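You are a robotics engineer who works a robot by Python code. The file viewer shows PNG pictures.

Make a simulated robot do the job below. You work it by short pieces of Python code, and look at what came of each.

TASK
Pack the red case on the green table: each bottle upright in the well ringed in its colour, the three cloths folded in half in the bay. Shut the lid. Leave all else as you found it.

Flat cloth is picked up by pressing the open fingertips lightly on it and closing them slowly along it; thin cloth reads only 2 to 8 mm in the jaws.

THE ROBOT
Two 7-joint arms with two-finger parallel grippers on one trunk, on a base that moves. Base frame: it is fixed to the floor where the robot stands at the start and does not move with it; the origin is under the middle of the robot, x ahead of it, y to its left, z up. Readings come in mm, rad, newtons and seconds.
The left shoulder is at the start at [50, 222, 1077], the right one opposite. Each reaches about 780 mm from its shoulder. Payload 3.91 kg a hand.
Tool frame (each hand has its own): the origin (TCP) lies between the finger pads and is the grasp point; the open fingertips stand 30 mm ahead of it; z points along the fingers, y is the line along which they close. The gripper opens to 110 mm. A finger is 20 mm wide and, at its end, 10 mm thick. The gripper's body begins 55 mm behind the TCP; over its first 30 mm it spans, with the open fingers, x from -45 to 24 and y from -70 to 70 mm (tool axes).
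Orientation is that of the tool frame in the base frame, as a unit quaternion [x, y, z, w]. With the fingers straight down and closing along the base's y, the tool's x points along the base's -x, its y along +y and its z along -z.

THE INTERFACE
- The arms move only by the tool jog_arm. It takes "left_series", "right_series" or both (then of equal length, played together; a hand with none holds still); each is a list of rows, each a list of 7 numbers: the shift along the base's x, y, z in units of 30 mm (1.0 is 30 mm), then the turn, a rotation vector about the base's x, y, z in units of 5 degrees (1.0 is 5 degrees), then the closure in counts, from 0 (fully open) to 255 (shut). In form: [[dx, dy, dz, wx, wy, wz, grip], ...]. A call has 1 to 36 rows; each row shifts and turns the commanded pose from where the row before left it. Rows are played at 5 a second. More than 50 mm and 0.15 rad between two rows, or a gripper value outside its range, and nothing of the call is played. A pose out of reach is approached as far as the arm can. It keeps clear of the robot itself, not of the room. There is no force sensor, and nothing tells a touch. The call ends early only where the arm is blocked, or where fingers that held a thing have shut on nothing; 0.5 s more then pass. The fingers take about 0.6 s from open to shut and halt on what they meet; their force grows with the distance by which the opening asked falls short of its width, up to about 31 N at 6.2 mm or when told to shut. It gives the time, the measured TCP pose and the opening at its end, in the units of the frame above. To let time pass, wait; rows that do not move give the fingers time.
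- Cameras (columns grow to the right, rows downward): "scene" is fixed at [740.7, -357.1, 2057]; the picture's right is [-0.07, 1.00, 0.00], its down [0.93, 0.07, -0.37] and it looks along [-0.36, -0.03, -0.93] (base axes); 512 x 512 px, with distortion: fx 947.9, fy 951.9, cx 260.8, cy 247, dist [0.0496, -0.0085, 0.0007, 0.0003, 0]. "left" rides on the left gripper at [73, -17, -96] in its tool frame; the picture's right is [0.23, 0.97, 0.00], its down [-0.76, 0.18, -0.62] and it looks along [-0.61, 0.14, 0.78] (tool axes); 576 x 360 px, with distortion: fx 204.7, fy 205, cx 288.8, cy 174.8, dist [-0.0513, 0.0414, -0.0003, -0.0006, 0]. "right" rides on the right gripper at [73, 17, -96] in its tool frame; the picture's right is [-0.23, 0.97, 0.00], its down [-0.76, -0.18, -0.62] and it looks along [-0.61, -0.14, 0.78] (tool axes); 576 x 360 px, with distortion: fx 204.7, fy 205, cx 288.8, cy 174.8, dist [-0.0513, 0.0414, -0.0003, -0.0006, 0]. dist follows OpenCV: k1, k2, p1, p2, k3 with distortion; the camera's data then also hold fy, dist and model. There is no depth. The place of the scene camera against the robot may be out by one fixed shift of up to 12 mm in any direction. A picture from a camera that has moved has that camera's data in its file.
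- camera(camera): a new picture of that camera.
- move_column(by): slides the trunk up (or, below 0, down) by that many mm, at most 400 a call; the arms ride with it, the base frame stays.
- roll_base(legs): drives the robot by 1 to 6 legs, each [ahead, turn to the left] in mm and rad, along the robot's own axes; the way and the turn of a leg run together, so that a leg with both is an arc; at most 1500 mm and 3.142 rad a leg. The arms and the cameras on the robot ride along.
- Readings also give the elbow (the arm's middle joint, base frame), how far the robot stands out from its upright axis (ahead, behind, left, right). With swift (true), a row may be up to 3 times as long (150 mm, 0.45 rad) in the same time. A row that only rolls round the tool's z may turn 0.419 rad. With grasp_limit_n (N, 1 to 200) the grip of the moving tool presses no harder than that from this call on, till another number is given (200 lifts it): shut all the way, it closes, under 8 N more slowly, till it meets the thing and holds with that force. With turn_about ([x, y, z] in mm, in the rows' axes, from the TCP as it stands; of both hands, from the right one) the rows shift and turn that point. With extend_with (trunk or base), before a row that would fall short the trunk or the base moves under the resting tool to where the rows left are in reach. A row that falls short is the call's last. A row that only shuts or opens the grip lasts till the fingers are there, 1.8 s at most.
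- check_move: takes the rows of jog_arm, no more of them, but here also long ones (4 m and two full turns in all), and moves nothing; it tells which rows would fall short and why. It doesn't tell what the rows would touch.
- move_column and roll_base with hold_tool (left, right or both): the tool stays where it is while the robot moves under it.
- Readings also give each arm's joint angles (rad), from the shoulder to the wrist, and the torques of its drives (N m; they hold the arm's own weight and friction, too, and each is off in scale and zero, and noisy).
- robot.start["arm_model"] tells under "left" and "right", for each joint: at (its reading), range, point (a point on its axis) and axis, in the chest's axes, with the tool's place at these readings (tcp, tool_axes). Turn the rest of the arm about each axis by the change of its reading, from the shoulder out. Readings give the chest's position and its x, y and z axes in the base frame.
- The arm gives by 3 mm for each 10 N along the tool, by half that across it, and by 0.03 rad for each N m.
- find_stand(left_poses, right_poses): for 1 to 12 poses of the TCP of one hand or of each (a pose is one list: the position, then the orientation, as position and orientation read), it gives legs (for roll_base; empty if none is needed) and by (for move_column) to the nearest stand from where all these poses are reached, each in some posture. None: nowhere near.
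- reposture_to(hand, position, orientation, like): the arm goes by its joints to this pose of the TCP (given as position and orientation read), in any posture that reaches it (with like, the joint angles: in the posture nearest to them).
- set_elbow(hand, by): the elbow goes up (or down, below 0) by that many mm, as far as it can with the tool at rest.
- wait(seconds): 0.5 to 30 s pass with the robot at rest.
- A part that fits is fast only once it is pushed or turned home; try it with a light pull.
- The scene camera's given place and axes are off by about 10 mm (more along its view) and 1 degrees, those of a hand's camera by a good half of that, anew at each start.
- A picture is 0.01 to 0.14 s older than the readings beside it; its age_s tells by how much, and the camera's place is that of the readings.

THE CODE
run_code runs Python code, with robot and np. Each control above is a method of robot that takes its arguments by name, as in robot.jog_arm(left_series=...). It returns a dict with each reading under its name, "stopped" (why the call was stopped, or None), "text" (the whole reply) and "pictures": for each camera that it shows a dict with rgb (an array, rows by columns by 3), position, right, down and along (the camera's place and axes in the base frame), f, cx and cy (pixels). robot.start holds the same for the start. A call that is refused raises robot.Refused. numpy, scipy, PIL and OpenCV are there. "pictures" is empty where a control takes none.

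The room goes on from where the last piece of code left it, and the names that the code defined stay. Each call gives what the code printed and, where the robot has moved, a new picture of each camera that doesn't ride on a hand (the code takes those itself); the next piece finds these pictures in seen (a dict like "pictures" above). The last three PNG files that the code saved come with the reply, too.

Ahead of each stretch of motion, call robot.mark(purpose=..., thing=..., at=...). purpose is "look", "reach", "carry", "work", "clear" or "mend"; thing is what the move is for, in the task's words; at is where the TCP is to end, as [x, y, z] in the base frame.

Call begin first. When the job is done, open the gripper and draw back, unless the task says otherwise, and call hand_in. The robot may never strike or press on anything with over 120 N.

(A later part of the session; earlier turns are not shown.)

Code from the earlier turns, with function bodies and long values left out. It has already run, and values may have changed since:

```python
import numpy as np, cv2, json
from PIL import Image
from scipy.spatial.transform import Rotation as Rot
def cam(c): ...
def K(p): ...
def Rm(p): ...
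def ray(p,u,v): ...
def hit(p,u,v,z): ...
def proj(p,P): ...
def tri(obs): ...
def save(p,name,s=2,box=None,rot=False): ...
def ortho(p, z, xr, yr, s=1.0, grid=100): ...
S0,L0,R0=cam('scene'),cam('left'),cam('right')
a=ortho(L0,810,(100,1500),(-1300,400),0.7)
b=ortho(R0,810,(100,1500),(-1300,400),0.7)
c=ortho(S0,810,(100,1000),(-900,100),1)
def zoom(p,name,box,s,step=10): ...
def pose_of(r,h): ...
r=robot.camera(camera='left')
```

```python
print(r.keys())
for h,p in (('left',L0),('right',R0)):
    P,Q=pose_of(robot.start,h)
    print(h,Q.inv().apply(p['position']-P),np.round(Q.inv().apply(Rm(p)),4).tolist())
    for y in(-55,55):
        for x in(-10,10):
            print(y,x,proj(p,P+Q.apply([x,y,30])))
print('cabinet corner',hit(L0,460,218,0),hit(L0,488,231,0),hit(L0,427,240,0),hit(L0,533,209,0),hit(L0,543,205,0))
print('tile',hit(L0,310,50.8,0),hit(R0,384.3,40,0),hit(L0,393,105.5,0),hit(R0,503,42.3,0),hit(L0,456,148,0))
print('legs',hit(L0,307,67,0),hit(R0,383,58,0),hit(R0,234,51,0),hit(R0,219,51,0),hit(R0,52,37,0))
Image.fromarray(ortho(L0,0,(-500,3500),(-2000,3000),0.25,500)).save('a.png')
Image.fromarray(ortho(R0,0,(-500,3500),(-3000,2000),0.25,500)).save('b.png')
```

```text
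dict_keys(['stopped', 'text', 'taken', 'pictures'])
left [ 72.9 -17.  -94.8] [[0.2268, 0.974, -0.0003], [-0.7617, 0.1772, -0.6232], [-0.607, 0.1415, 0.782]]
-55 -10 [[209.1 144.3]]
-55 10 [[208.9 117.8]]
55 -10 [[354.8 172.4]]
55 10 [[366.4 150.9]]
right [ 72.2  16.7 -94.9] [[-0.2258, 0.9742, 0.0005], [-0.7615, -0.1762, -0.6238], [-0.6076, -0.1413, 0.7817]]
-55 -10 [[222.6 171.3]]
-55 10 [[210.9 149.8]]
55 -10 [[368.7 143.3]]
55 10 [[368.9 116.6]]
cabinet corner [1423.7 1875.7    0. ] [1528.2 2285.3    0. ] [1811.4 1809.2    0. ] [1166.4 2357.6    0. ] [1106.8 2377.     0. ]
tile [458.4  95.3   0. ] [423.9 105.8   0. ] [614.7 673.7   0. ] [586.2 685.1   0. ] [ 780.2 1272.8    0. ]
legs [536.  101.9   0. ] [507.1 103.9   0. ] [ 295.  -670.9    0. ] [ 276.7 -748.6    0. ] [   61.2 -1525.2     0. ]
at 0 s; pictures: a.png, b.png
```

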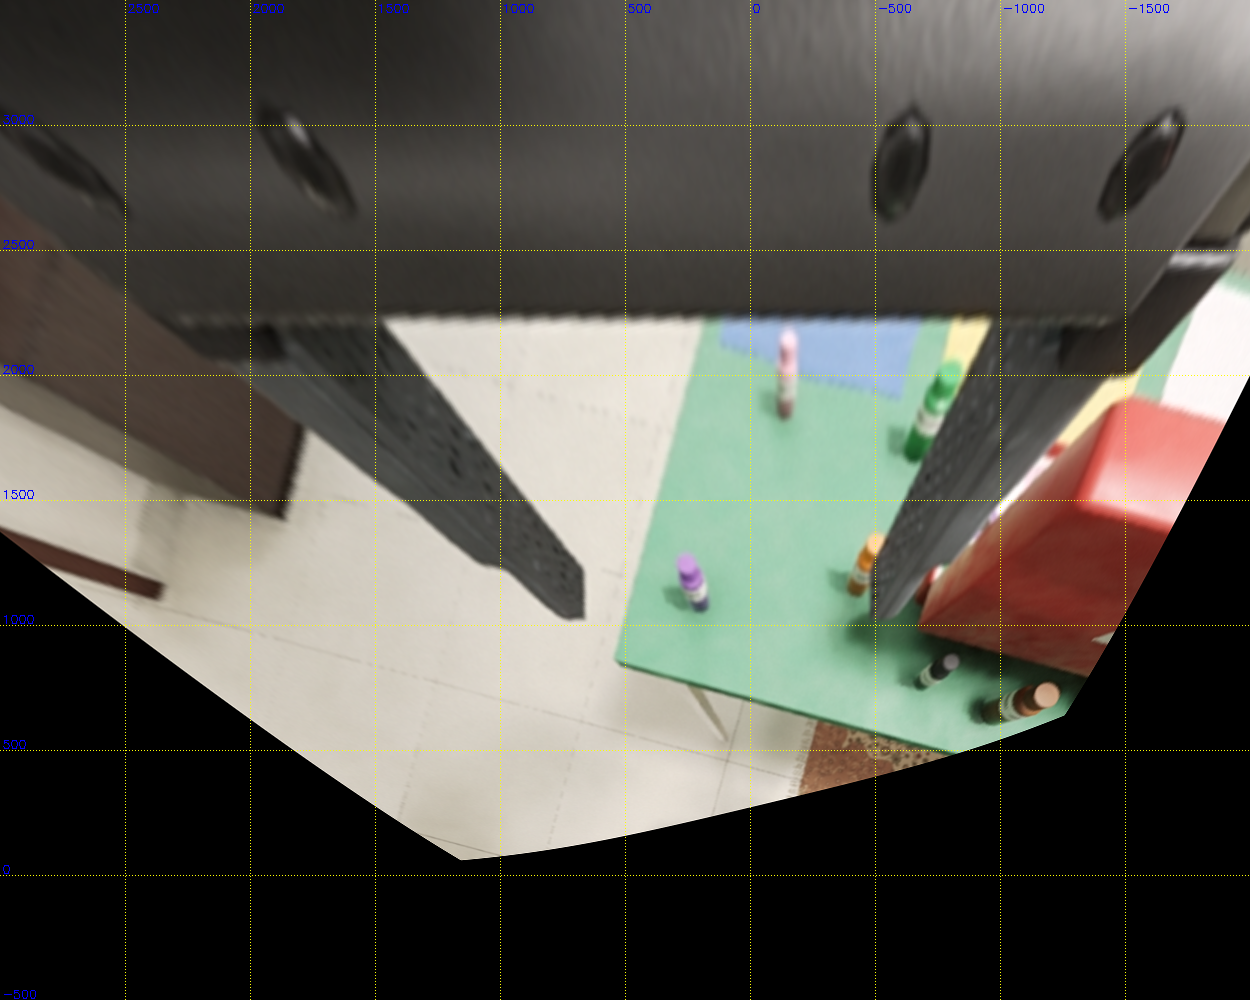

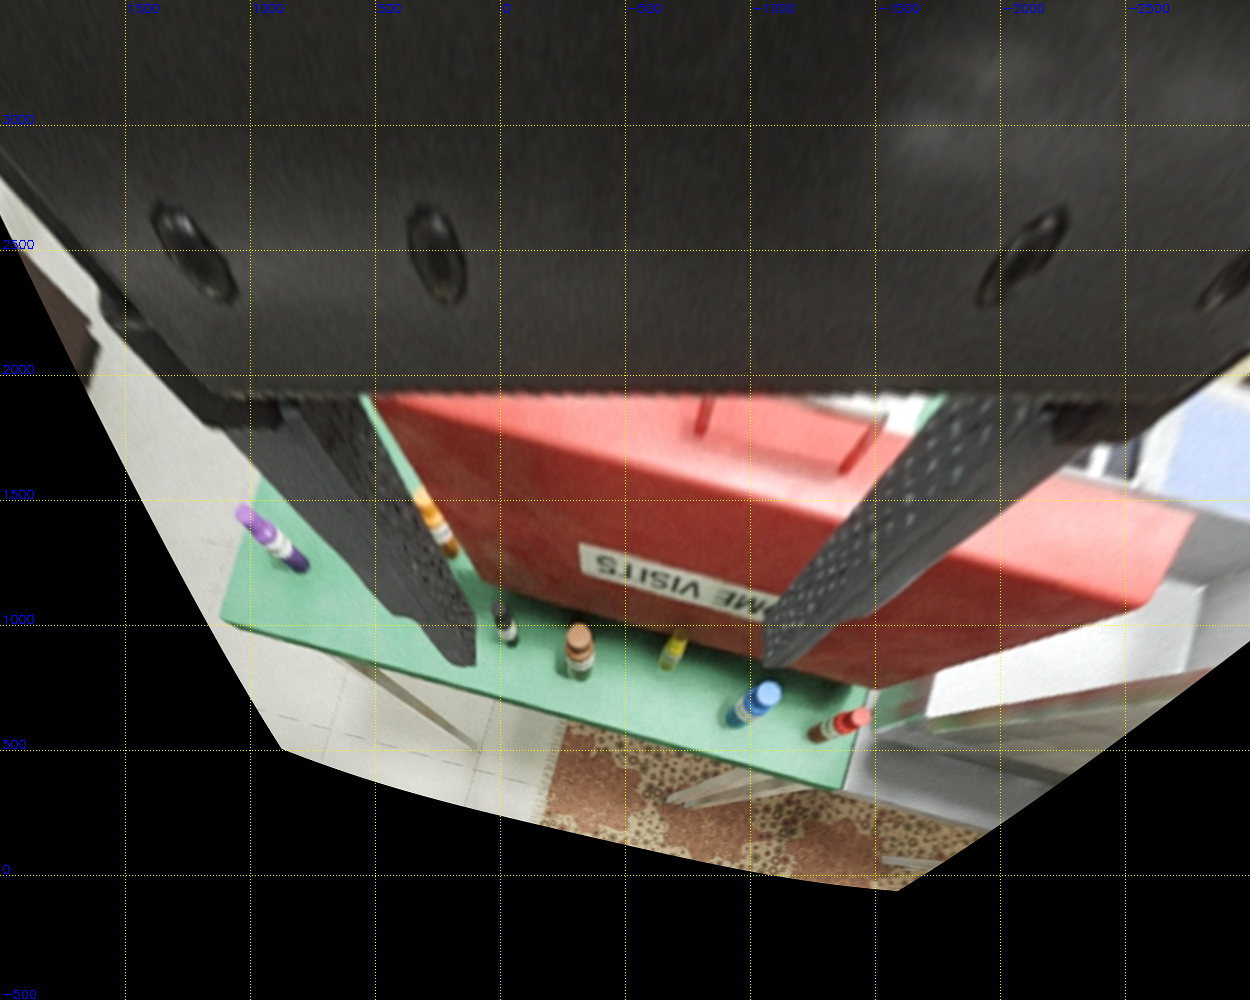

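```python
def gam(p,g=0.55):
    a=p['rgb'] if isinstance(p,dict) else p
    return (255*(a/255.)**g).astype(np.uint8)
def tiles(items,name,r=16,s=8,cols=5,g=None):
    ims=[]
    for it in items:
        p,u,v=it[:3]; a=p['rgb'] if isinstance(p,dict) else p
        if g: a=gam(a,g)
        u0,v0=int(round(u))-r,int(round(v))-r
        M=np.array([[s,0,-u0*s],[0,s,-v0*s]],float)
        im=cv2.warpAffine(a,M,(2*r*s,2*r*s),flags=cv2.INTER_CUBIC)
        c=(int(round((u-u0)*s)),int(round((v-v0)*s)))
        for d in ((1,0),(-1,0),(0,1),(0,-1)):
            cv2.line(im,(c[0]+3*d[0],c[1]+3*d[1]),(c[0]+9*d[0],c[1]+9*d[1]),(0,255,255),1)
        cv2.putText(im,(it[3]+' ' if len(it)>3 else '')+f'{u:.1f},{v:.1f}',(3,12),0,0.42,(255,0,255),1)
        im[0]=255; im[:,0]=255
        ims.append(im)
    while len(ims)%cols: ims.append(np.zeros_like(ims[0]))
    Image.fromarray(np.vstack([np.hstack(ims[i:i+cols]) for i in range(0,len(ims),cols)])).save(name)
gl=[(199.5,125.5),(200,149),(362,159.5),(351.5,180),(105,250.5),(195.5,261),(375.5,282),(438,289),(92,218),(445,262)]
gr=[(213,150),(223.5,172),(379.5,115.5),(379,142),(132.5,279),(197,271.5),(387,249.5),(483,238.5),(127,253),(496,204)]
tiles([(L0,*q) for q in gl]+[(R0,*q) for q in gr],'a.png',r=18,s=8,g=0.5)
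```

```text
at 0 s; pictures: a.png
```

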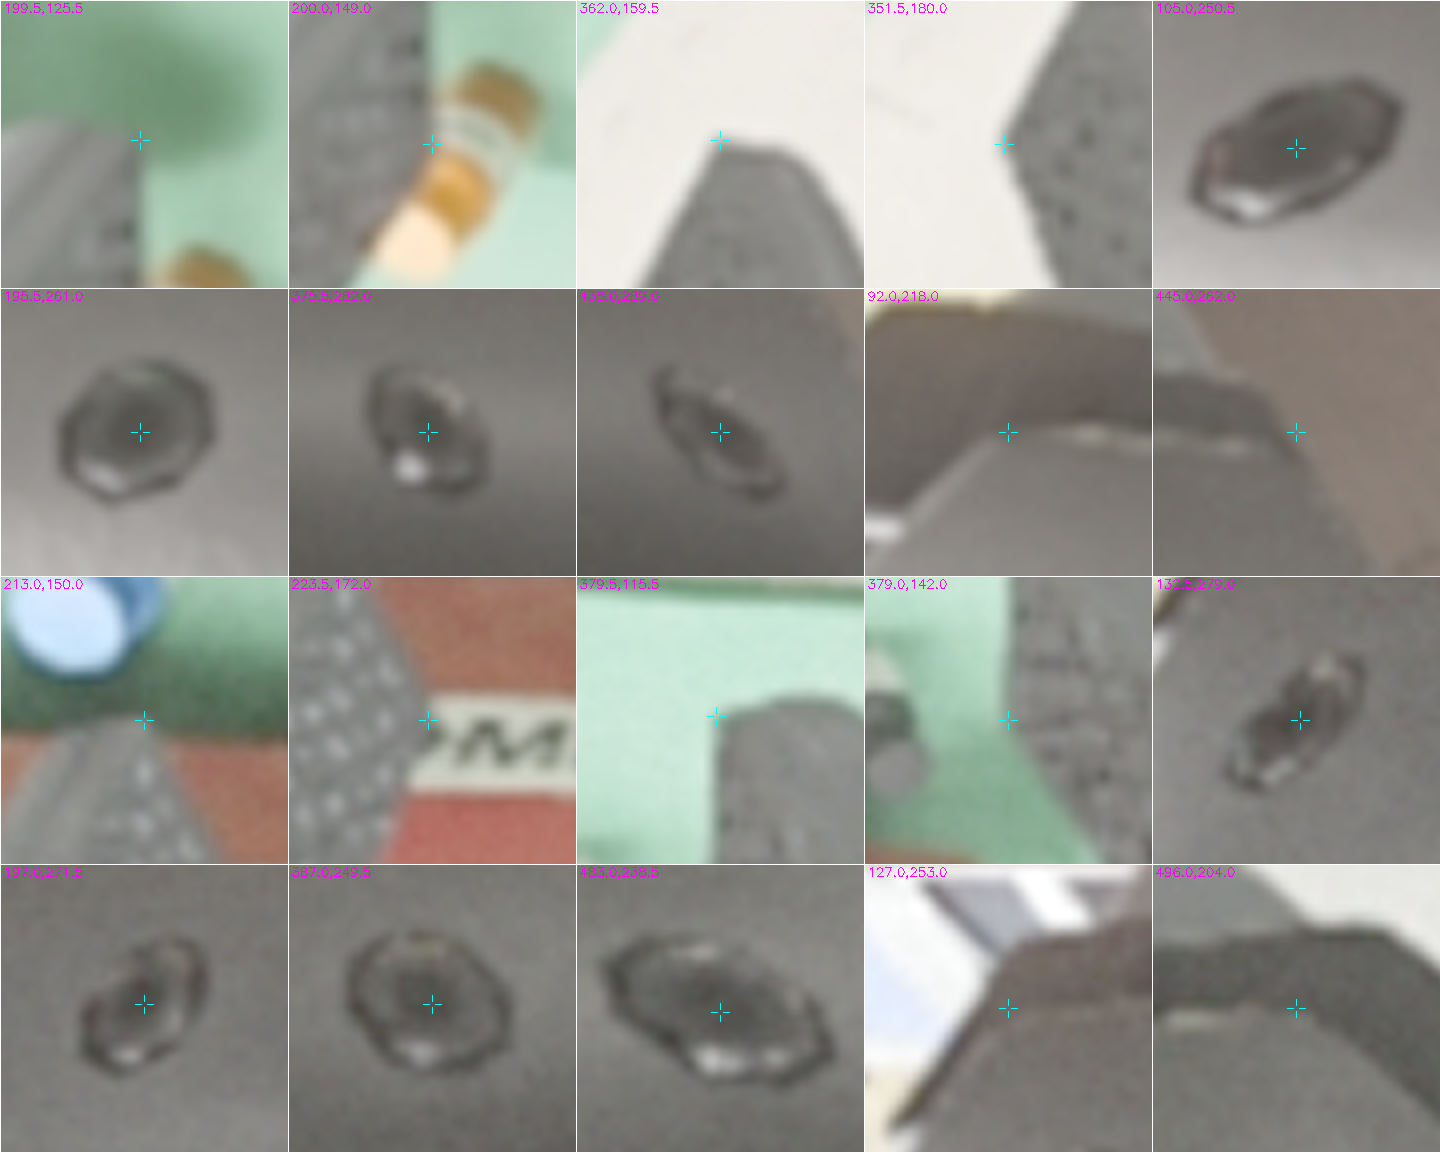

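```python
from scipy.optimize import least_squares
from scipy.sparse import lil_matrix
VIEW={}   # name -> (cam, picture, stand)
def addview(n,c,p,stand=0): VIEW[n]=(c,p,stand)
addview('S0','scene',S0);addview('L0','left',L0);addview('R0','right',R0)
OBS={}    # (pt,view)->(u,v,sig)
ZG={}     # pt -> z group
def ob(pt,view,u,v,sig=0.6): OBS[(pt,view)]=(u,v,sig)
CAL={c:np.zeros(6) for c in('scene','left','right')}
STAND={0:np.zeros(3)}; STANDC={0:np.zeros(2)}
PT={}; ZV={'floor':0.0}
TOOLCAM={'left':dict(L0,position=np.array([72.7,-16.9,-95.2]),right=np.array([0.2262,0.9741,0]),down=np.array([-0.7616,0.1768,-0.6235]),along=np.array([-0.6073,0.1410,0.7818])),
 'right':dict(R0,position=np.array([72.7,16.9,-95.2]),right=np.array([-0.2262,0.9741,0]),down=np.array([-0.7616,-0.1768,-0.6235]),along=np.array([-0.6073,-0.1410,0.7818]))}
def corr(p,d,st=None,c0=None):
    R=Rm(p); R2=Rot.from_rotvec(d[:3]).as_matrix().T@R
    o=np.array(p['position'])+R.T@d[3:]
    if st is not None:
        Z=Rot.from_rotvec([0,0,st[2]]).as_matrix(); c=np.array([*c0,0])
        o=Z@(o-c)+c+np.array([st[0],st[1],0]); R2=R2@Z.T
    return dict(p,position=o,right=R2[0],down=R2[1],along=R2[2])
def V(n):
    c,p,s=VIEW[n]
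    return corr(p,CAL[c],STAND[s],STANDC[s]) if c!='scene' else corr(p,CAL[c])
GOB={'left':[(199.8,125.3),(200,149),(362,159.5),(351.5,180),(105,251),(195.1,260.8),(375.5,281.8),(438,289.2)],
     'right':[(213,150),(223.7,172),(379.7,115.7),(379,142.3),(132,279.2),(197,271.7),(386.7,249.3),(483,238.3)]}
def gpts(g):
    w,hw,zt,sx,sz,y1,y2=g
    return np.array([[w,-hw,zt],[-w,-hw,zt],[w,hw,zt],[-w,hw,zt],[sx,-y2,sz],[sx,-y1,sz],[sx,y1,sz],[sx,y2,sz]])
G=np.array([9,55,30,24,-65,30,55.])
def BA(verbose=True):
    global G
    names=sorted({k[0] for k in OBS})
    vs={n:V(n) for n in VIEW}
    use=[]
    for n in names:
        o=[(vs[v],*OBS[(pt,v)][:2]) for (pt,v) in OBS if pt==n]
        if len(o)<2 and n not in ZG: continue
        use.append(n)
        if n not in PT:
            PT[n]=hit(*o[0],ZV[ZG[n]]) if (n in ZG and ZG[n] in ZV) else tri(o)[0]
    for n in use:
        if n in ZG and ZG[n] not in ZV: ZV[ZG[n]]=PT[n][2]
    cams=['scene','left','right']; sts=[s for s in STAND if s!=0]; zs=[z for z in ZV if z!='floor']
    x0=np.concatenate([np.concatenate([CAL[c]*[100,100,100,1,1,1] for c in cams]),G,np.array([STAND[s]*[1,1,500] for s in sts]).ravel(),[ZV[z] for z in zs],np.concatenate([PT[n] for n in use])])
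    i0=25+3*len(sts); i1=i0+len(zs); idx={n:i for i,n in enumerate(use)}
    byv={}
    for (pt,v),o in OBS.items():
        if pt in idx: byv.setdefault(v,[]).append((idx[pt],*o))
    byv={v:np.array(a) for v,a in byv.items()}
    zp=[n for n in use if n in ZG]
    def un(x):
        cal={c:x[6*i:6*i+6]/[100,100,100,1,1,1] for i,c in enumerate(cams)}
        st={0:np.zeros(3)}; st.update({s:x[25+3*i:28+3*i]/[1,1,500] for i,s in enumerate(sts)})
        zv={'floor':0.}; zv.update({z:x[i0+i] for i,z in enumerate(zs)})
        return cal,x[18:25],st,zv,x[i1:].reshape(-1,3)
    def f(x):
        cal,g,st,zv,P=un(x); r=[]
        for v,a in byv.items():
            c,p,s=VIEW[v]; q=corr(p,cal[c],st[s],STANDC[s]) if c!='scene' else corr(p,cal[c])
            r.append(((proj(q,P[a[:,0].astype(int)])-a[:,1:3])/a[:,3:4]).ravel())
        for h in('left','right'):
            r.append(((proj(corr(TOOLCAM[h],cal[h]),gpts(g))-np.array(GOB[h]))/0.5).ravel())
            r.append(cal[h]/[.012,.012,.012,4,4,4])
        r.append(cal['scene']/[.017,.017,.017,12,12,15])
        r.append((g-[9.5,55,30,24,-65,30,55])/[1,0.7,0.7,5,20,20,20])
        for s in sts: r.append(st[s]/[10,10,.015])
        r.append(np.array([(P[idx[n],2]-zv[ZG[n]])/0.5 for n in zp]))
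        return np.concatenate(r)
    s=least_squares(f,x0,loss='soft_l1',f_scale=2.0)
    cal,G,st,zv,P=un(s.x); CAL.update(cal);STAND.update(st);ZV.update(zv)
    for n in use: PT[n]=P[idx[n]]
    cov=np.linalg.pinv(s.jac.T@s.jac); sd=np.sqrt(np.diag(cov))
    global SD
    SD={n:sd[i1+3*idx[n]:i1+3*idx[n]+3] for n in use}
    if verbose:
        print('cost',s.cost,'n',len(s.fun))
        for i,c in enumerate(cams): print(c,np.round(np.degrees(cal[c][:3]),2).tolist(),cal[c][3:],'sd',np.round(np.degrees(sd[6*i:6*i+3]/100),2).tolist(),sd[6*i+3:6*i+6])
        print('G',G,'Z',{k:round(float(v),1) for k,v in zv.items()},'st',{k:np.round(v*[1,1,1000],1).tolist() for k,v in st.items()})
        for (pt,v),o in OBS.items():
            if pt in idx:
                e=proj(V(v),PT[pt])[0]-o[:2]
                if np.linalg.norm(e)>2.5*o[2]: print('  resid',pt,v,e)
for n,l,r_,s in [('tcL',(356.2,135.8),(560,105.2),None),('purple',(300,171.2),(502,163.4),None),('orange',(198.2,161.2),(402,186),(423.3,498.3)),
  ('black',(140.8,86.2),(365.2,147.4),None),('brown',(40.5,33),(318.4,143.6),None),('lidBL',(168.5,114),(374.6,158.8),None),('label',(22,72.5),(321.8,172.2),None),
  ('tile1',(310,50.8),(384.3,40),None),('tile2',(393,105.5),(503,42.3),None),('tcR',None,(128.2,91.6),(35,241.7)),('postR',None,(219.6,223.6),(138.5,305.5)),('postL',None,(280.8,224.8),(214.7,331)),
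  ('lidTL',(84,155),None,(400,374)),('lidRL',(84.5,193),None,(389,415))]:
    sg=1.2 if n.startswith('lid') or n.startswith('post') else 0.6
    for v,q in(('L0',l),('R0',r_),('S0',s)):
        if q: ob(n,v,*q,sg)
ZG.update(tile1='floor',tile2='floor',tcL='table',tcR='table')
BA()
for n in PT: print(n,PT[n],SD[n])
```

```text
cost 23.15553890064715 n 119
scene [0.04, 0.31, 0.4] [ -0.5   0.1 -15.9] sd [0.44, 0.38, 0.31] [7.8 9.2 4.7]
left [0.35, 0.07, -0.06] [ 4.2 -5.2  2.9] sd [0.41, 0.13, 0.13] [0.3 1.1 1.8]
right [-0.98, 0.13, -0.03] [-4.3 -2.4  6.1] sd [0.37, 0.12, 0.09] [0.3 1.  1.7]
G [  9.5  55.5  29.7  22.4 -62.7  25.3  46.2] Z {'floor': 0.0, 'table': 816.5} st {0: [0.0, 0.0, 0.0]}
black [ 468.7 -253.1  880.1] [2.5 1.1 2.6]
brown [ 428.6 -348.   892.8] [2.3 1.2 2.3]
label [ 467.9 -351.4  934.2] [2.2 1.2 2.2]
lidBL [ 517.5 -225.8  860.6] [3.6 1.9 4.6]
lidRL [ 531.7 -229.6 1056.3] [2.3 1.6 2.4]
lidTL [ 483.3 -218.3 1049. ] [2.1 1.5 2.4]
orange [ 593.2 -166.5  886.5] [2.6 1.1 3.2]
postL [ 450.4 -425.  1056.8] [2.4 1.7 2.9]
postR [ 426.6 -512.3 1057.6] [2.5 2.  3. ]
purple [571.7  37.9 885.3] [3.  1.9 3.6]
tcL [498.4 149.3 816.5] [2.9 2.8 3.9]
tcR [ 265.4 -706.1  816.5] [2.5 3.4 3.9]
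tile1 [445.7  97.3  -0. ] [8.  2.6 0.5]
tile2 [603.5 674.2   0. ] [8.3 3.8 0.5]
at 0 s; pictures: none, as the robot has not moved
```

```python
C0=np.array([498.4,149.3,0]); TH=np.radians(-15.2)
def RT(): return Rot.from_rotvec([0,0,TH])
def W(u,w,z): return C0+RT().apply([u,w,z])
def T(P): return RT().inv().apply(np.array(P,float)-C0)
for n in PT: print(n,T(PT[n]))
s=V('S0')
for n,q in dict(blue=(224.7,464),brown=(271.7,480.7),green=(319.5,497),orange=(208,513),rackR=(208,429),rackL=(356,478.5),hingeL=(363,472)).items():
    print(n,T(hit(s,*q,858)))
for n,q,z in (('yellow',(262.8,155.6),872),('blue',(203.6,137.2),893),('red',(148.4,136.4),885)): print(n,T(hit(V('R0'),*q,z)))
for n,q,z in (('green',(168.5,213.2),890),('pink',(237.2,232.5),875)): print(n,T(hit(V('L0'),*q,z)))
for n,q in dict(wheelfront=(360,291),knee=(410,311),knee2=(425,225),pelvis=(470,115),chest=(490,84)).items():
    print(n,[hit(s,*q,z) for z in (100,300,500,700,900,1100)])
print(robot.check_move(left_series=[[3,0,-3,0,0,0,0],[10,0,0,0,0,0,0]]))
print(robot.find_stand(left_poses=[[*W(380,-130,870),0,1,0,0]]))
```

```text
black [  76.8 -396.2  880.1]
brown [  63.  -498.2  892.8]
label [ 101.8 -491.2  934.2]
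lidBL [ 116.8 -357.   860.6]
lidRL [ 131.5 -357.  1056.3]
lidTL [  81.8 -358.7 1049. ]
orange [ 174.3 -279.9  886.5]
postL [ 104.3 -566.8 1056.8]
postR [ 104.2 -657.3 1057.6]
purple [ 99.9 -88.3 885.3]
tcL [ -0.1   0.  816.5]
tcR [  -0.6 -886.6  816.5]
tile1 [-37.2 -64.   -0. ]
tile2 [-36.2 534.1   0. ]
blue [ 210.3 -523.7  858. ]
brown [ 210.5 -461.2  858. ]
green [ 209.9 -398.7  858. ]
orange [ 272.5 -523.3  858. ]
rackR [ 176.  -558.6  858. ]
rackL [ 173.8 -362.2  858. ]
hingeL [ 163.3 -356.2  858. ]
yellow [ 108.6 -611.6  872. ]
blue [  55.4 -722.   893. ]
red [  61.8 -835.2  885. ]
green [ 364.8 -307.7  890. ]
pink [ 377.3 -127.5  875. ]
wheelfront [array([  60.3, -177.5,  100. ]), array([ 129.9, -195.7,  300. ]), array([ 199.5, -213.9,  500. ]), array([ 269.1, -232.1,  700. ]), array([ 338.8, -250.4,  900. ]), array([ 408.4, -268.6, 1100. ])]
knee [array([ 99. , -67.9, 100. ]), array([164.7, -97.3, 300. ]), array([ 230.4, -126.6,  500. ]), array([ 296.1, -156. ,  700. ]), array([ 361.8, -185.3,  900. ]), array([ 427.5, -214.6, 1100. ])]
knee2 [array([-105.6,  -35.3,  100. ]), array([-19.2, -68. , 300. ]), array([  67.3, -100.6,  500. ]), array([ 153.7, -133.3,  700. ]), array([ 240.2, -165.9,  900. ]), array([ 326.6, -198.5, 1100. ])]
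pelvis [array([-393.1,   70. ,  100. ]), array([-277.5,   26.7,  300. ]), array([-161.9,  -16.6,  500. ]), array([-46.3, -60. , 700. ]), array([  69.3, -103.3,  900. ]), array([ 184.9, -146.6, 1100. ])]
chest [array([-479.9,  118.7,  100. ]), array([-355.5,   70.4,  300. ]), array([-231.1,   22.2,  500. ]), array([-106.7,  -26.1,  700. ]), array([ 17.7, -74.4, 900. ]), array([ 142.1, -122.7, 1100. ])]
{'stopped': None, 'text': 'left hand would fall short: row 2 (row 2: joint 2 at its end (1 is at the shoulder); short by 235.0 mm and 0.0 rad; no clear posture reaches the last pose from here; it does with the base 300.0 mm ahead and 0.0 to the left; with extend_with the robot looks for a place from which the rows are in reach)', 'left hand would fall short': 'row 2 (row 2: joint 2 at its end (1 is at the shoulder); short by 235.0 mm and 0.0 rad; no clear posture reaches the last pose from here; it does with the base 300.0 mm ahead and 0.0 to the left; with extend_with the robot looks for a place from which the rows are in reach)', 'pictures': {}}
{'stopped': None, 'text': 'legs: [[0.0, -0.588], [270.4, 0.0], [0.0, 0.065]]\nby: 0.0', 'legs': [[0.0, -0.588], [270.4, 0.0], [0.0, 0.065]], 'by': 0.0, 'pictures': {}}
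at 0 s; pictures: scene
```

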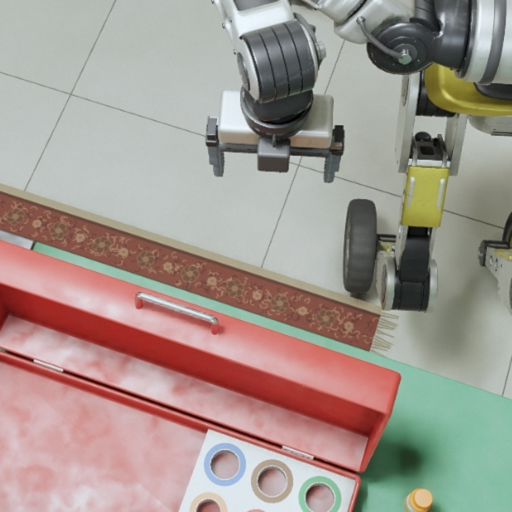

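```python
AM=robot.start['arm_model']
class Arm:
    def __init__(s,h):
        m=AM[h]; s.h=h; s.q0=np.array(m['at']); s.rg=np.array(m['range']); s.p=np.array(m['point'],float)
        s.a=np.array(m['axis'],float); s.a/=np.linalg.norm(s.a,axis=1)[:,None]
        s.tcp=np.array(m['tcp'],float); s.R0=Rot.from_matrix(np.array(m['tool_axes']).T).as_matrix()
    def fk(s,q):
        R=np.eye(3);t=np.zeros(3);P=[];A=[]
        for i in range(7):
            P.append(R@s.p[i]+t);A.append(R@s.a[i])
            a=s.a[i];th=q[i]-s.q0[i];Kx=np.array([[0,-a[2],a[1]],[a[2],0,-a[0]],[-a[1],a[0],0]])
            Ri=np.eye(3)+np.sin(th)*Kx+(1-np.cos(th))*Kx@Kx
            t=R@(s.p[i]-Ri@s.p[i])+t;R=R@Ri
        return R@s.tcp+t,R@s.R0,np.array(P),np.array(A)
    def ik(s,p,R,q,it=60,null=0.0):
        q=np.array(q,float)
        for k in range(it):
            t,Rt,P,A=s.fk(q)
            e=np.concatenate([(p-t)/300,Rot.from_matrix(R@Rt.T).as_rotvec()])
            if np.linalg.norm(e)<1e-3 and (k>5 or not null): break
            J=np.vstack([np.cross(A,t-P).T/300,A.T])
            n=np.linalg.norm(e); e=e*min(1,0.3/n)
            Jm=J.copy()
            for _ in range(3):
                dq=Jm.T@np.linalg.solve(Jm@Jm.T+1e-4*np.eye(6),e)
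                if null:
                    mid=s.rg.mean(1);half=(s.rg[:,1]-s.rg[:,0])/2
                    g=-((q-mid)/half)**3*null; dq+=g-Jm.T@np.linalg.solve(Jm@Jm.T+1e-4*np.eye(6),Jm@g)
                bad=((q+dq<s.rg[:,0]+.02)&(dq<0))|((q+dq>s.rg[:,1]-.02)&(dq>0))
                if not bad.any(): break
                Jm[:,bad]=0
            q=np.clip(q+dq,s.rg[:,0]+.02,s.rg[:,1]-.02)
        t,Rt,P,A=s.fk(q)
        return q,np.linalg.norm(p-t)+300*Rot.from_matrix(R@Rt.T).magnitude()
ARM={h:Arm(h) for h in('left','right')}
for h in ARM:
    t,R,P,A=ARM[h].fk(ARM[h].q0); print(h,t,np.linalg.norm(P[3]-P[1]),np.linalg.norm(P[5]-P[3]),np.linalg.norm(t-P[5]))
    t,R,P,A=ARM[h].fk(np.zeros(7)); print(t,R,P,A,sep='\n')
for n,q in (('yellow',(264.8,141.3)),('blue',(214.3,120)),('red',(164,121.5)),('brown',(315.3,125.5)),('black',(357.5,134))): print(n,T(hit(V('R0'),*q,817)))
for n,q in (('green',(180.5,194)),('pink',(240.5,216)),('purple',(298.8,153.7)),('orange',(207.7,143.5))): print(n,T(hit(V('L0'),*q,817)))
```

```text
left [402.8 -30.8  55. ] 298.24892288154206 288.78223629579435 190.0026315607234
[  50.   222.1 -775.7]
[[-1.  0.  0.]
 [ 0.  1. -0.]
 [-0. -0. -1.]]
[[  50.   157.8    0. ]
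 [  50.   222.2    0. ]
 [  50.1  222.2  -89.3]
 [  70.   222.1 -297.6]
 [  50.   222.1 -389.8]
 [  50.1  222.1 -585.7]
 [  50.1  222.1 -640.7]]
[[ 0. -1.  0.]
 [ 1.  0.  0.]
 [-0.  0.  1.]
 [ 0. -1.  0.]
 [-0.  0.  1.]
 [ 0. -1.  0.]
 [-0.  0.  1.]]
right [ 281.3 -370.6   77.2] 298.2732136816848 288.6671093145182 190.00010526312875
[  50.1 -222.1 -775.6]
[[-1.  0. -0.]
 [ 0.  1. -0.]
 [ 0. -0. -1.]]
[[  50.  -157.8    0. ]
 [  50.  -222.2    0. ]
 [  50.  -222.2  -89.3]
 [  70.1 -222.2 -297.6]
 [  50.  -222.2 -389.7]
 [  50.1 -222.2 -585.6]
 [  50.1 -222.1 -640.6]]
[[ 0. -1.  0.]
 [-1.  0. -0.]
 [ 0.  0. -1.]
 [-0. -1.  0.]
 [ 0. -0. -1.]
 [ 0. -1.  0.]
 [-0. -0. -1.]]
yellow [ 105.1 -612.   817. ]
blue [  54.7 -722.4  817. ]
red [  61.9 -836.4  817. ]
brown [  59.9 -496.7  817. ]
black [  77.  -395.5  817. ]
green [ 370.  -307.1  817. ]
pink [ 376.2 -129.3  817. ]
purple [100.5 -87.7 817. ]
orange [ 175.9 -282.2  817. ]
at 0 s; pictures: none, as the robot has not moved
```

```python
RD=Rot.from_quat([0,1,0,0])
def ori(psi,th,roll=0):
    # table frame yaw psi (deg, + left), tilt th (deg, fingers point forward-down)
    return RT()*Rot.from_rotvec([0,0,np.radians(psi)])*Rot.from_rotvec([0,-np.radians(th),0])*Rot.from_rotvec([np.radians(roll),0,0])*RD
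def tcp_for(u,w,z,psi,th,d=18):
    Q=ori(psi,th); return W(u,w,z)-Q.apply([0,0,d]),Q
JOB={'left':[('purple',100,-88,875,-20,10),('orange',175,-281,876,-40,10),('green',368,-307,880,-30,15),('pink',376,-129,866,-20,15),('black',77,-396,870,-15,28),
  ('Wgreen',210,-399,885,-80,15),('Wpurple',272,-399,880,-60,10),('Wpink',335,-399,870,-50,15),('Worange',272,-524,880,-60,10),('Wblack',335,-461,875,-60,28)],
 'right':[('brown',62,-497,883,10,18),('yellow',105,-612,855,0,45),('blue',55,-722,883,0,12),('red',62,-836,876,0,15),
  ('Wbrown',210,-461,888,80,18),('Wblue',210,-524,888,80,12),('Wred',272,-461,880,60,15),('Wyellow',335,-524,865,75,45)]}
def chest_of(uc,wc,hd,dz):
    return W(uc,wc,1076.8+dz),RT()*Rot.from_rotvec([0,0,np.radians(hd)])
def emu(h,P,Q,st):
    c,Z=chest_of(*st); p=Z.inv().apply(P-c)+[0,0,1076.8]; q=Z.inv()*Q
    return [*map(float,p),*map(float,q.as_quat())]
for st in [(-230,-450,0,164),(-200,-420,0,164),(-200,-420,0,100),(-230,-420,-8,120),(-260,-400,-12,120),(-200,-400,-10,120)]:
    bad=[]
    for h in JOB:
        for n,*a in JOB[h]:
            P,Q=tcp_for(*a)
            r=robot.find_stand(**{h+'_poses':[emu(h,P,Q,st)]})
            if r.get('legs') or r.get('by') or r.get('legs') is None: bad.append((n,r.get('legs'),r.get('by')))
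    print(st,bad)
```

```text
(-230, -450, 0, 164) [('green', [[75.0, 0.0]], 0.0), ('pink', [[0.0, 0.785], [106.1, 0.0], [0.0, -0.785]], 0.0), ('Wpurple', [], -100.0), ('Wpink', [[75.0, 0.0]], 0.0), ('Worange', [[75.0, 0.0]], 0.0), ('Wblack', [[75.0, 0.0]], 0.0), ('Wred', [], -100.0), ('Wyellow', [[75.0, 0.0]], 0.0)]
(-200, -420, 0, 164) [('green', [[75.0, 0.0]], 0.0), ('pink', [[75.0, 0.0]], 0.0), ('Wpink', [[75.0, 0.0]], 0.0), ('Worange', [[75.0, 0.0]], 0.0), ('Wblack', [[75.0, 0.0]], 0.0), ('Wyellow', [], -100.0)]
(-200, -420, 0, 100) [('green', [[75.0, 0.0]], 0.0), ('pink', [[75.0, 0.0]], 0.0), ('Wpink', [[75.0, 0.0]], 0.0), ('Worange', [[0.0, -1.571], [75.0, 0.0], [0.0, 1.571]], 0.0), ('Wblack', [], -100.0), ('yellow', [], 100.0), ('blue', [], 100.0), ('Wyellow', [], -100.0)]
(-230, -420, -8, 120) [('green', [[75.0, 0.0]], 0.0), ('pink', [[75.0, 0.0]], 0.0), ('Wpink', [[75.0, 0.0]], 0.0), ('Worange', [[75.0, 0.0]], 0.0), ('Wblack', [], -100.0), ('Wred', [[75.0, 0.0]], 0.0), ('Wyellow', [[75.0, 0.0]], 0.0)]
(-260, -400, -12, 120) [('green', [[75.0, 0.0]], 0.0), ('pink', [[75.0, 0.0]], 0.0), ('Wpink', [[75.0, 0.0]], 0.0), ('Worange', [[75.0, 0.0]], 0.0), ('Wblack', [[75.0, 0.0]], 0.0), ('Wbrown', [], -100.0), ('Wblue', [], -100.0), ('Wred', [[75.0, 0.0]], 0.0), ('Wyellow', [[150.0, 0.0]], 0.0)]
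(-200, -400, -10, 120) [('Worange', [[0.0, -1.571], [75.0, 0.0], [0.0, 1.571]], 0.0), ('Wyellow', [[75.0, 0.0]], 0.0)]
at 0 s; pictures: scene
```

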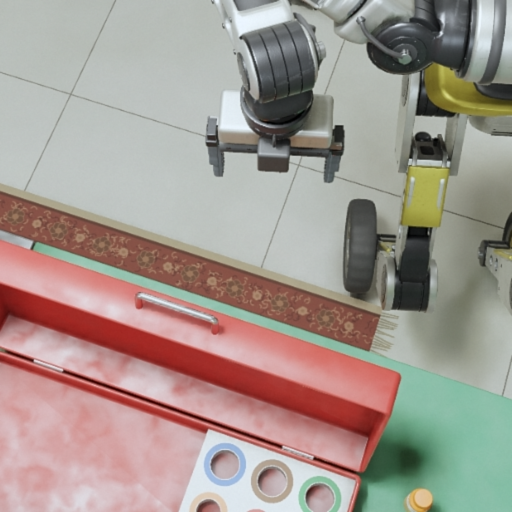

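```python
def sd_box(P,lo,hi):
    lo=np.array(lo,float);hi=np.array(hi,float)
    d=np.abs(P-(lo+hi)/2)-(hi-lo)/2
    return np.linalg.norm(np.maximum(d,0),axis=-1)+np.minimum(d.max(-1),0)
LID=dict(hu=165.,hz=869.,ang=10.5,dep=50.,len=192.,w0=-357.,w1=-867.)
def lid_local(PT_,ang=None):
    a=np.radians(LID['ang'] if ang is None else ang); du=PT_[...,0]-LID['hu']; dz=PT_[...,2]-LID['hz']
    return np.stack([-du*np.sin(a)+dz*np.cos(a),PT_[...,1],-du*np.cos(a)-dz*np.sin(a)],-1)  # along, w, depth
def sd_lid(PT_,hollow=True):
    Lc=lid_local(PT_); L,D,w0,w1=LID['len'],LID['dep'],LID['w0'],LID['w1']; t=5
    ds=[sd_box(Lc,[0,w1,D-t],[L,w0,D]),sd_box(Lc,[0,w1,0],[t,w0,D]),sd_box(Lc,[L-t,w1,0],[L,w0,D]),sd_box(Lc,[0,w0-t,0],[L,w0,D]),sd_box(Lc,[0,w1,0],[L,w1+t,D]),
        sd_box(Lc,[L,-662,22],[L+30,-562,33])]
    return np.min(ds,0)
def boxpts(lo,hi,st=10):
    g=[np.linspace(a,b,max(2,int(np.ceil((b-a)/st))+1)) for a,b in zip(lo,hi)]
    P=np.stack(np.meshgrid(*g,indexing='ij'),-1).reshape(-1,3)
    m=((P==np.array(lo))|(P==np.array(hi))).any(1); return P[m]
def handpts(h,op):
    o=op/2; sg=-1 if h=='left' else 1
    fing=np.vstack([boxpts([-10,o,5],[10,o+10,30],5),boxpts([-10,-o-10,5],[10,-o,30],5),boxpts([-10,o,-55],[10,o+16,5]),boxpts([-10,-o-16,-55],[10,-o,5])])
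    body=np.vstack([boxpts([-25,-max(56,o+16),-125],[25,max(56,o+16),-55]),boxpts([-46,-16,-110],[-25,16,-55]),boxpts([-36,-36,-190],[36,36,-125],14),
        boxpts([25,sg*17-22,-122],[92,sg*17+22,-82])])
    return fing,body
def armpts(P):
    return np.vstack([np.linspace(P[1],P[3],8),np.linspace(P[3],P[5],12)])
def Tn(P): return (np.atleast_2d(P)-C0)@RT().as_matrix()
def posture_scan(h,P,Q,st,n=14,seed=0):
    c,Z=chest_of(*st); p=Z.inv().apply(P-c); R=(Z.inv()*Q).as_matrix(); a=ARM[h]; rs=np.random.RandomState(seed); out=[]
    for k in range(n):
        q0=a.q0 if k==0 else np.clip(a.q0+rs.randn(7)*0.8,a.rg[:,0],a.rg[:,1])
        q,e=a.ik(p,R,q0,80,null=0.1)
        if e>2: continue
        PP=a.fk(q)[2]; mg=np.min(np.minimum(q-a.rg[:,0],a.rg[:,1]-q)); cl=sd_lid(Tn(Z.apply(armpts(PP))+c)).min()-45
        out.append((round(mg,2),round(cl),np.round(q,2).tolist(),np.round(PP[3]).tolist()))
    return sorted(out,reverse=True)
st=(-200,-420,-3,130)
for h in JOB:
    for n,*a in JOB[h]:
        P,Q=tcp_for(*a); f,b=handpts(h,40)
        o=posture_scan(h,P,Q,st)
        print(n,'hand clear',round(sd_lid(Tn(P+Q.apply(f))).min()),round(sd_lid(Tn(P+Q.apply(b))).min()),o[:1],len(o))
```

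```text
purple hand clear 233 212 [(np.float64(0.2), 238, [1.72, 1.67, -2.25, 2.32, -2.05, 1.04, -2.68], [37.0, 520.0, -15.0])] 14
orange hand clear 44 25 [(np.float64(0.38), 58, [1.66, 0.81, -2.15, 2.14, -1.95, 0.98, -2.35], [268.0, 426.0, 8.0])] 14
green hand clear 175 123 [(np.float64(0.28), 154, [1.61, 0.48, -2.08, 1.34, -1.53, 0.86, -2.73], [323.0, 343.0, 1.0])] 14
pink hand clear 272 248 [(np.float64(0.03), 259, [1.55, 0.82, -2.04, 1.29, -1.49, 0.85, -2.97], [266.0, 428.0, -13.0])] 13
black hand clear 16 11 [(np.float64(0.15), 35, [1.16, 0.38, -1.95, 2.36, -2.69, 1.65, -1.27], [306.0, 316.0, -120.0])] 14
Wgreen hand clear 14 0 [] 0
Wpurple hand clear 73 47 [(np.float64(0.08), 76, [1.63, 0.35, -2.06, 1.56, -1.55, 0.93, -2.93], [336.0, 307.0, 8.0])] 14
Wpink hand clear 134 81 [(np.float64(0.07), 105, [1.56, 0.31, -2.02, 1.33, -1.53, 0.87, -2.93], [339.0, 297.0, -13.0])] 13
Worange hand clear 73 71 [(np.float64(0.11), 64, [1.54, -0.03, -1.97, 1.21, -1.5, 1.02, -2.89], [347.0, 196.0, -16.0])] 13
Wblack hand clear 130 78 [] 0
brown hand clear 32 10 [(np.float64(0.1), 41, [0.6, 0.51, -1.32, 2.42, -2.7, 1.88, -1.85], [206.0, -351.0, -219.0])] 3
yellow hand clear 2 15 [(np.float64(0.03), 84, [2.93, 2.31, 2.36, 2.44, 2.84, 1.25, -2.05], [20.0, -432.0, -210.0])] 4
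blue hand clear 45 12 [(np.float64(0.02), 34, [-0.39, 0.85, 0.06, 2.49, -2.41, 1.68, -2.57], [-6.0, -447.0, -187.0])] 8
red hand clear 39 10 [(np.float64(0.26), 33, [1.7, 1.85, -2.21, 2.26, -2.07, 0.97, -2.65], [-14.0, -513.0, -20.0])] 14
Wbrown hand clear 15 28 [] 0
Wblue hand clear 15 30 [] 0
Wred hand clear 72 68 [] 0
Wyellow hand clear 126 94 [] 0
at 0 s; pictures: none, as the robot has not moved
```

```python
def wrap(a): return (a+np.pi)%(2*np.pi)-np.pi
def flip(q):
    q=np.array(q,float); q[4]=wrap(q[4]+np.pi); q[5]=-q[5]; q[6]=wrap(q[6]+np.pi); return q
def posture_scan(h,P,Q,st,n=8,seed=0,base=None):
    c,Z=chest_of(*st); p=Z.inv().apply(P-c); R=(Z.inv()*Q).as_matrix(); a=ARM[h]; rs=np.random.RandomState(seed); out=[]
    b=np.array(base)
    for k in range(n):
        q0=b if k==0 else np.clip(b+rs.randn(7)*0.5,a.rg[:,0],a.rg[:,1])
        q,e=a.ik(p,R,q0,80,null=0.1)
        if e>2 or q[5]*b[5]<0: continue
        PP=a.fk(q)[2]; mg=np.min(np.minimum(q-a.rg[:,0],a.rg[:,1]-q)); cl=sd_lid(Tn(Z.apply(armpts(PP))+c)).min()-45
        out.append((round(float(mg),2),round(cl),np.round(q,2).tolist(),np.round(PP[3]).tolist()))
    return sorted(out,reverse=True)
bA=[1.6,0.8,-2.0,1.8,-1.7,1.0,-2.5]
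for h in JOB:
    for n,*a in JOB[h]:
        P,Q=tcp_for(*a)
        print(n,posture_scan(h,P,Q,st,base=flip(bA))[:1])
```

```text
purple [(0.2, 238, [1.75, 1.68, -2.28, 2.32, 1.09, -1.04, 0.46], [36.0, 520.0, -16.0])]
orange [(0.38, 58, [1.63, 0.82, -2.12, 2.13, 1.18, -1.0, 0.78], [265.0, 429.0, 2.0])]
green [(0.84, 149, [1.28, 0.54, -1.52, 1.34, 1.25, -1.17, 0.37], [304.0, 359.0, -76.0])]
pink [(0.94, 256, [1.24, 0.86, -1.52, 1.28, 1.38, -1.06, 0.15], [248.0, 436.0, -66.0])]
black [(0.15, 38, [1.06, 0.42, -1.87, 2.37, 0.41, -1.69, 1.78], [291.0, 325.0, -142.0])]
Wgreen [(0.68, 32, [1.49, 0.53, -1.88, 1.83, 1.41, -0.99, -0.0], [315.0, 356.0, -27.0])]
Wpurple [(0.76, 69, [1.3, 0.43, -1.61, 1.57, 1.29, -1.25, 0.17], [318.0, 329.0, -75.0])]
Wpink [(0.77, 98, [1.26, 0.37, -1.55, 1.33, 1.27, -1.15, 0.17], [321.0, 312.0, -86.0])]
Worange [(0.43, 39, [1.3, 0.03, -1.61, 1.21, 1.3, -1.27, 0.22], [337.0, 211.0, -79.0])]
Wblack [(0.74, 78, [1.21, 0.34, -1.52, 1.35, 1.24, -0.94, 0.04], [319.0, 302.0, -100.0])]
brown [(0.1, 22, [1.63, 0.31, -2.21, 2.42, 0.81, -1.27, 2.08], [339.0, -296.0, 5.0])]
yellow [(0.07, 84, [0.71, 1.01, -1.77, 2.44, -0.25, -1.41, 1.67], [161.0, -464.0, -135.0])]
blue [(0.02, 34, [1.05, 1.51, -1.65, 2.49, 0.86, -1.14, 1.08], [81.0, -518.0, -20.0])]
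red [(0.26, 33, [1.81, 1.88, -2.3, 2.26, 1.06, -1.01, 0.47], [-20.0, -510.0, -31.0])]
Wbrown [(0.73, 20, [1.46, 0.49, -1.84, 1.78, 1.45, -0.97, -0.14], [319.0, -346.0, -35.0])]
Wblue [(0.69, 24, [1.5, 0.61, -1.87, 1.83, 1.47, -1.05, -0.22], [303.0, -378.0, -24.0])]
Wred [(0.8, 10, [1.28, 0.4, -1.59, 1.55, 1.29, -1.17, 0.08], [320.0, -319.0, -81.0])]
Wyellow [(0.99, -41, [1.03, 0.59, -1.32, 1.25, 1.84, -0.85, -1.04], [273.0, -372.0, -129.0])]
at 0 s; pictures: none, as the robot has not moved
```

```python
bF=flip(bA)
for st in [(-240,-430,0,164),(-240,-430,-5,164),(-230,-400,-5,164),(-250,-380,-10,164),(-230,-360,-10,164),(-250,-450,-8,164)]:
    s=''
    for h in JOB:
        for n,*a in JOB[h]:
            P,Q=tcp_for(*a); o=posture_scan(h,P,Q,st,n=3,base=bF)
            s+=f'{n}:{o[0][0] if o else None}/j4={o[0][2][3] if o else None} '
    print(st,s)
```

```text
(-240, -430, 0, 164) purple:0.43/j4=2.08 orange:0.62/j4=1.88 green:0.72/j4=0.94 pink:0.79/j4=0.82 black:0.32/j4=2.2 Wgreen:0.72/j4=1.57 Wpurple:0.67/j4=1.26 Wpink:0.57/j4=0.94 Worange:0.26/j4=0.85 Wblack:0.55/j4=0.97 brown:0.25/j4=2.26 yellow:0.24/j4=2.27 blue:0.17/j4=2.35 red:0.37/j4=2.14 Wbrown:0.73/j4=1.59 Wblue:0.73/j4=1.64 Wred:0.73/j4=1.33 Wyellow:0.89/j4=0.96 
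(-240, -430, -5, 164) purple:0.38/j4=2.13 orange:0.55/j4=1.96 green:0.78/j4=1.09 pink:0.79/j4=0.98 black:0.26/j4=2.25 Wgreen:0.7/j4=1.66 Wpurple:0.73/j4=1.37 Wpink:0.73/j4=1.09 Worange:0.41/j4=1.01 Wblack:0.7/j4=1.11 brown:0.31/j4=2.2 yellow:0.29/j4=2.23 blue:0.22/j4=2.29 red:0.42/j4=2.1 Wbrown:0.74/j4=1.5 Wblue:0.74/j4=1.55 Wred:0.6/j4=1.21 Wyellow:0.73/j4=0.79 
(-230, -400, -5, 164) purple:0.3/j4=2.21 orange:0.54/j4=1.98 green:0.77/j4=1.12 pink:0.77/j4=1.09 black:0.31/j4=2.2 Wgreen:0.69/j4=1.65 Wpurple:0.73/j4=1.36 Wpink:0.66/j4=1.09 Worange:0.32/j4=0.94 Wblack:0.63/j4=1.1 brown:0.23/j4=2.28 yellow:0.25/j4=2.26 blue:0.22/j4=2.29 red:0.46/j4=2.05 Wbrown:0.75/j4=1.59 Wblue:0.75/j4=1.62 Wred:0.71/j4=1.32 Wyellow:0.81/j4=0.87 
(-250, -380, -10, 164) purple:0.29/j4=2.23 orange:0.55/j4=1.96 green:0.77/j4=1.09 pink:0.76/j4=1.09 black:0.35/j4=2.16 Wgreen:0.7/j4=1.62 Wpurple:0.73/j4=1.32 Wpink:0.7/j4=1.05 Worange:0.35/j4=0.86 Wblack:0.67/j4=1.05 brown:0.32/j4=2.19 yellow:0.35/j4=2.17 blue:0.37/j4=2.14 red:0.62/j4=1.89 Wbrown:0.74/j4=1.41 Wblue:0.79/j4=1.43 Wred:0.57/j4=1.1 Wyellow:0.22/j4=0.25 
(-230, -360, -10, 164) purple:0.2/j4=2.31 orange:0.5/j4=2.01 green:0.75/j4=1.19 pink:0.73/j4=1.24 black:0.37/j4=2.14 Wgreen:0.69/j4=1.66 Wpurple:0.72/j4=1.37 Wpink:0.69/j4=1.12 Worange:0.31/j4=0.88 Wblack:0.65/j4=1.12 brown:0.24/j4=2.28 yellow:0.3/j4=2.21 blue:0.34/j4=2.17 red:0.61/j4=1.89 Wbrown:0.79/j4=1.53 Wblue:0.78/j4=1.54 Wred:0.68/j4=1.25 Wyellow:0.58/j4=0.62 
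(-250, -450, -8, 164) purple:0.42/j4=2.09 orange:0.54/j4=1.98 green:0.77/j4=1.11 pink:0.81/j4=0.94 black:0.21/j4=2.3 Wgreen:0.71/j4=1.7 Wpurple:0.72/j4=1.42 Wpink:0.78/j4=1.14 Worange:0.55/j4=1.11 Wblack:0.82/j4=1.17 brown:0.42/j4=2.1 yellow:0.35/j4=2.16 blue:0.27/j4=2.24 red:0.43/j4=2.08 Wbrown:0.59/j4=1.35 Wblue:0.71/j4=1.41 Wred:0.44/j4=1.02 Wyellow:0.49/j4=0.53
at 0 s; pictures: none, as the robot has not moved
```

```python
LOG=[]
ST=dict(robot.start)
def upd(r):
    global ST
    ST={k:v for k,v in r.items() if k!='pictures'}; LOG.append(ST)
    if r.get('stopped'): print('STOPPED:',r['stopped'])
    return r
def snap(n,c,stand=None):
    p=cam(c); addview(n,c,p,CUR if stand is None else stand); return p
CUR=0
robot.mark(purpose='reach',thing='bottles beside the red case',at=[402.8,-30.8,1295.8])
r=upd(robot.move_column(by=164)); print(r['text'])
snap('L1','left');snap('R1','right')
save(V('L1'),'a.png',2.5);save(V('R1'),'b.png',2.5)
```

```text
t: 2.6
left_position: [403.0, -30.5, 1295.1]
left_orientation: [-0.003, 1.0, 0.0, 0.003]
left_gripper_width: 110.0
left_joint angles: [2.278, 0.075, -1.717, 1.251, -0.88, 1.714, -1.962]
left_joint torques: [12.04, 2.79, 4.54, -3.41, 0.13, 0.06, -0.07]
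left_elbow: [279.0, 225.0, 1431.0]
right_position: [281.5, -370.8, 1317.2]
right_orientation: [0.0, 1.0, 0.001, 0.0]
right_gripper_width: 110.0
right_joint angles: [0.271, 2.213, 0.227, 1.854, -0.796, 1.829, -2.768]
right_joint torques: [2.69, 8.45, 4.63, -3.78, -0.05, 0.1, -0.08]
right_elbow: [20.0, -458.0, 1420.0]
trunk travel left (down, up): [-482.0, 0.0]
robot x, y, heading: [-0.1, -2.4, 0.004]
stands out: [450.0, 290.0, 290.0, 530.0]
chest position: [0.1, -0.0, 1239.6]
chest axes: [[1.0, 0.0, -0.0001], [0.0, 1.0, 0.0], [0.0001, 0.0, 1.0]]
at 3 s; pictures: scene, a.png, b.png
```

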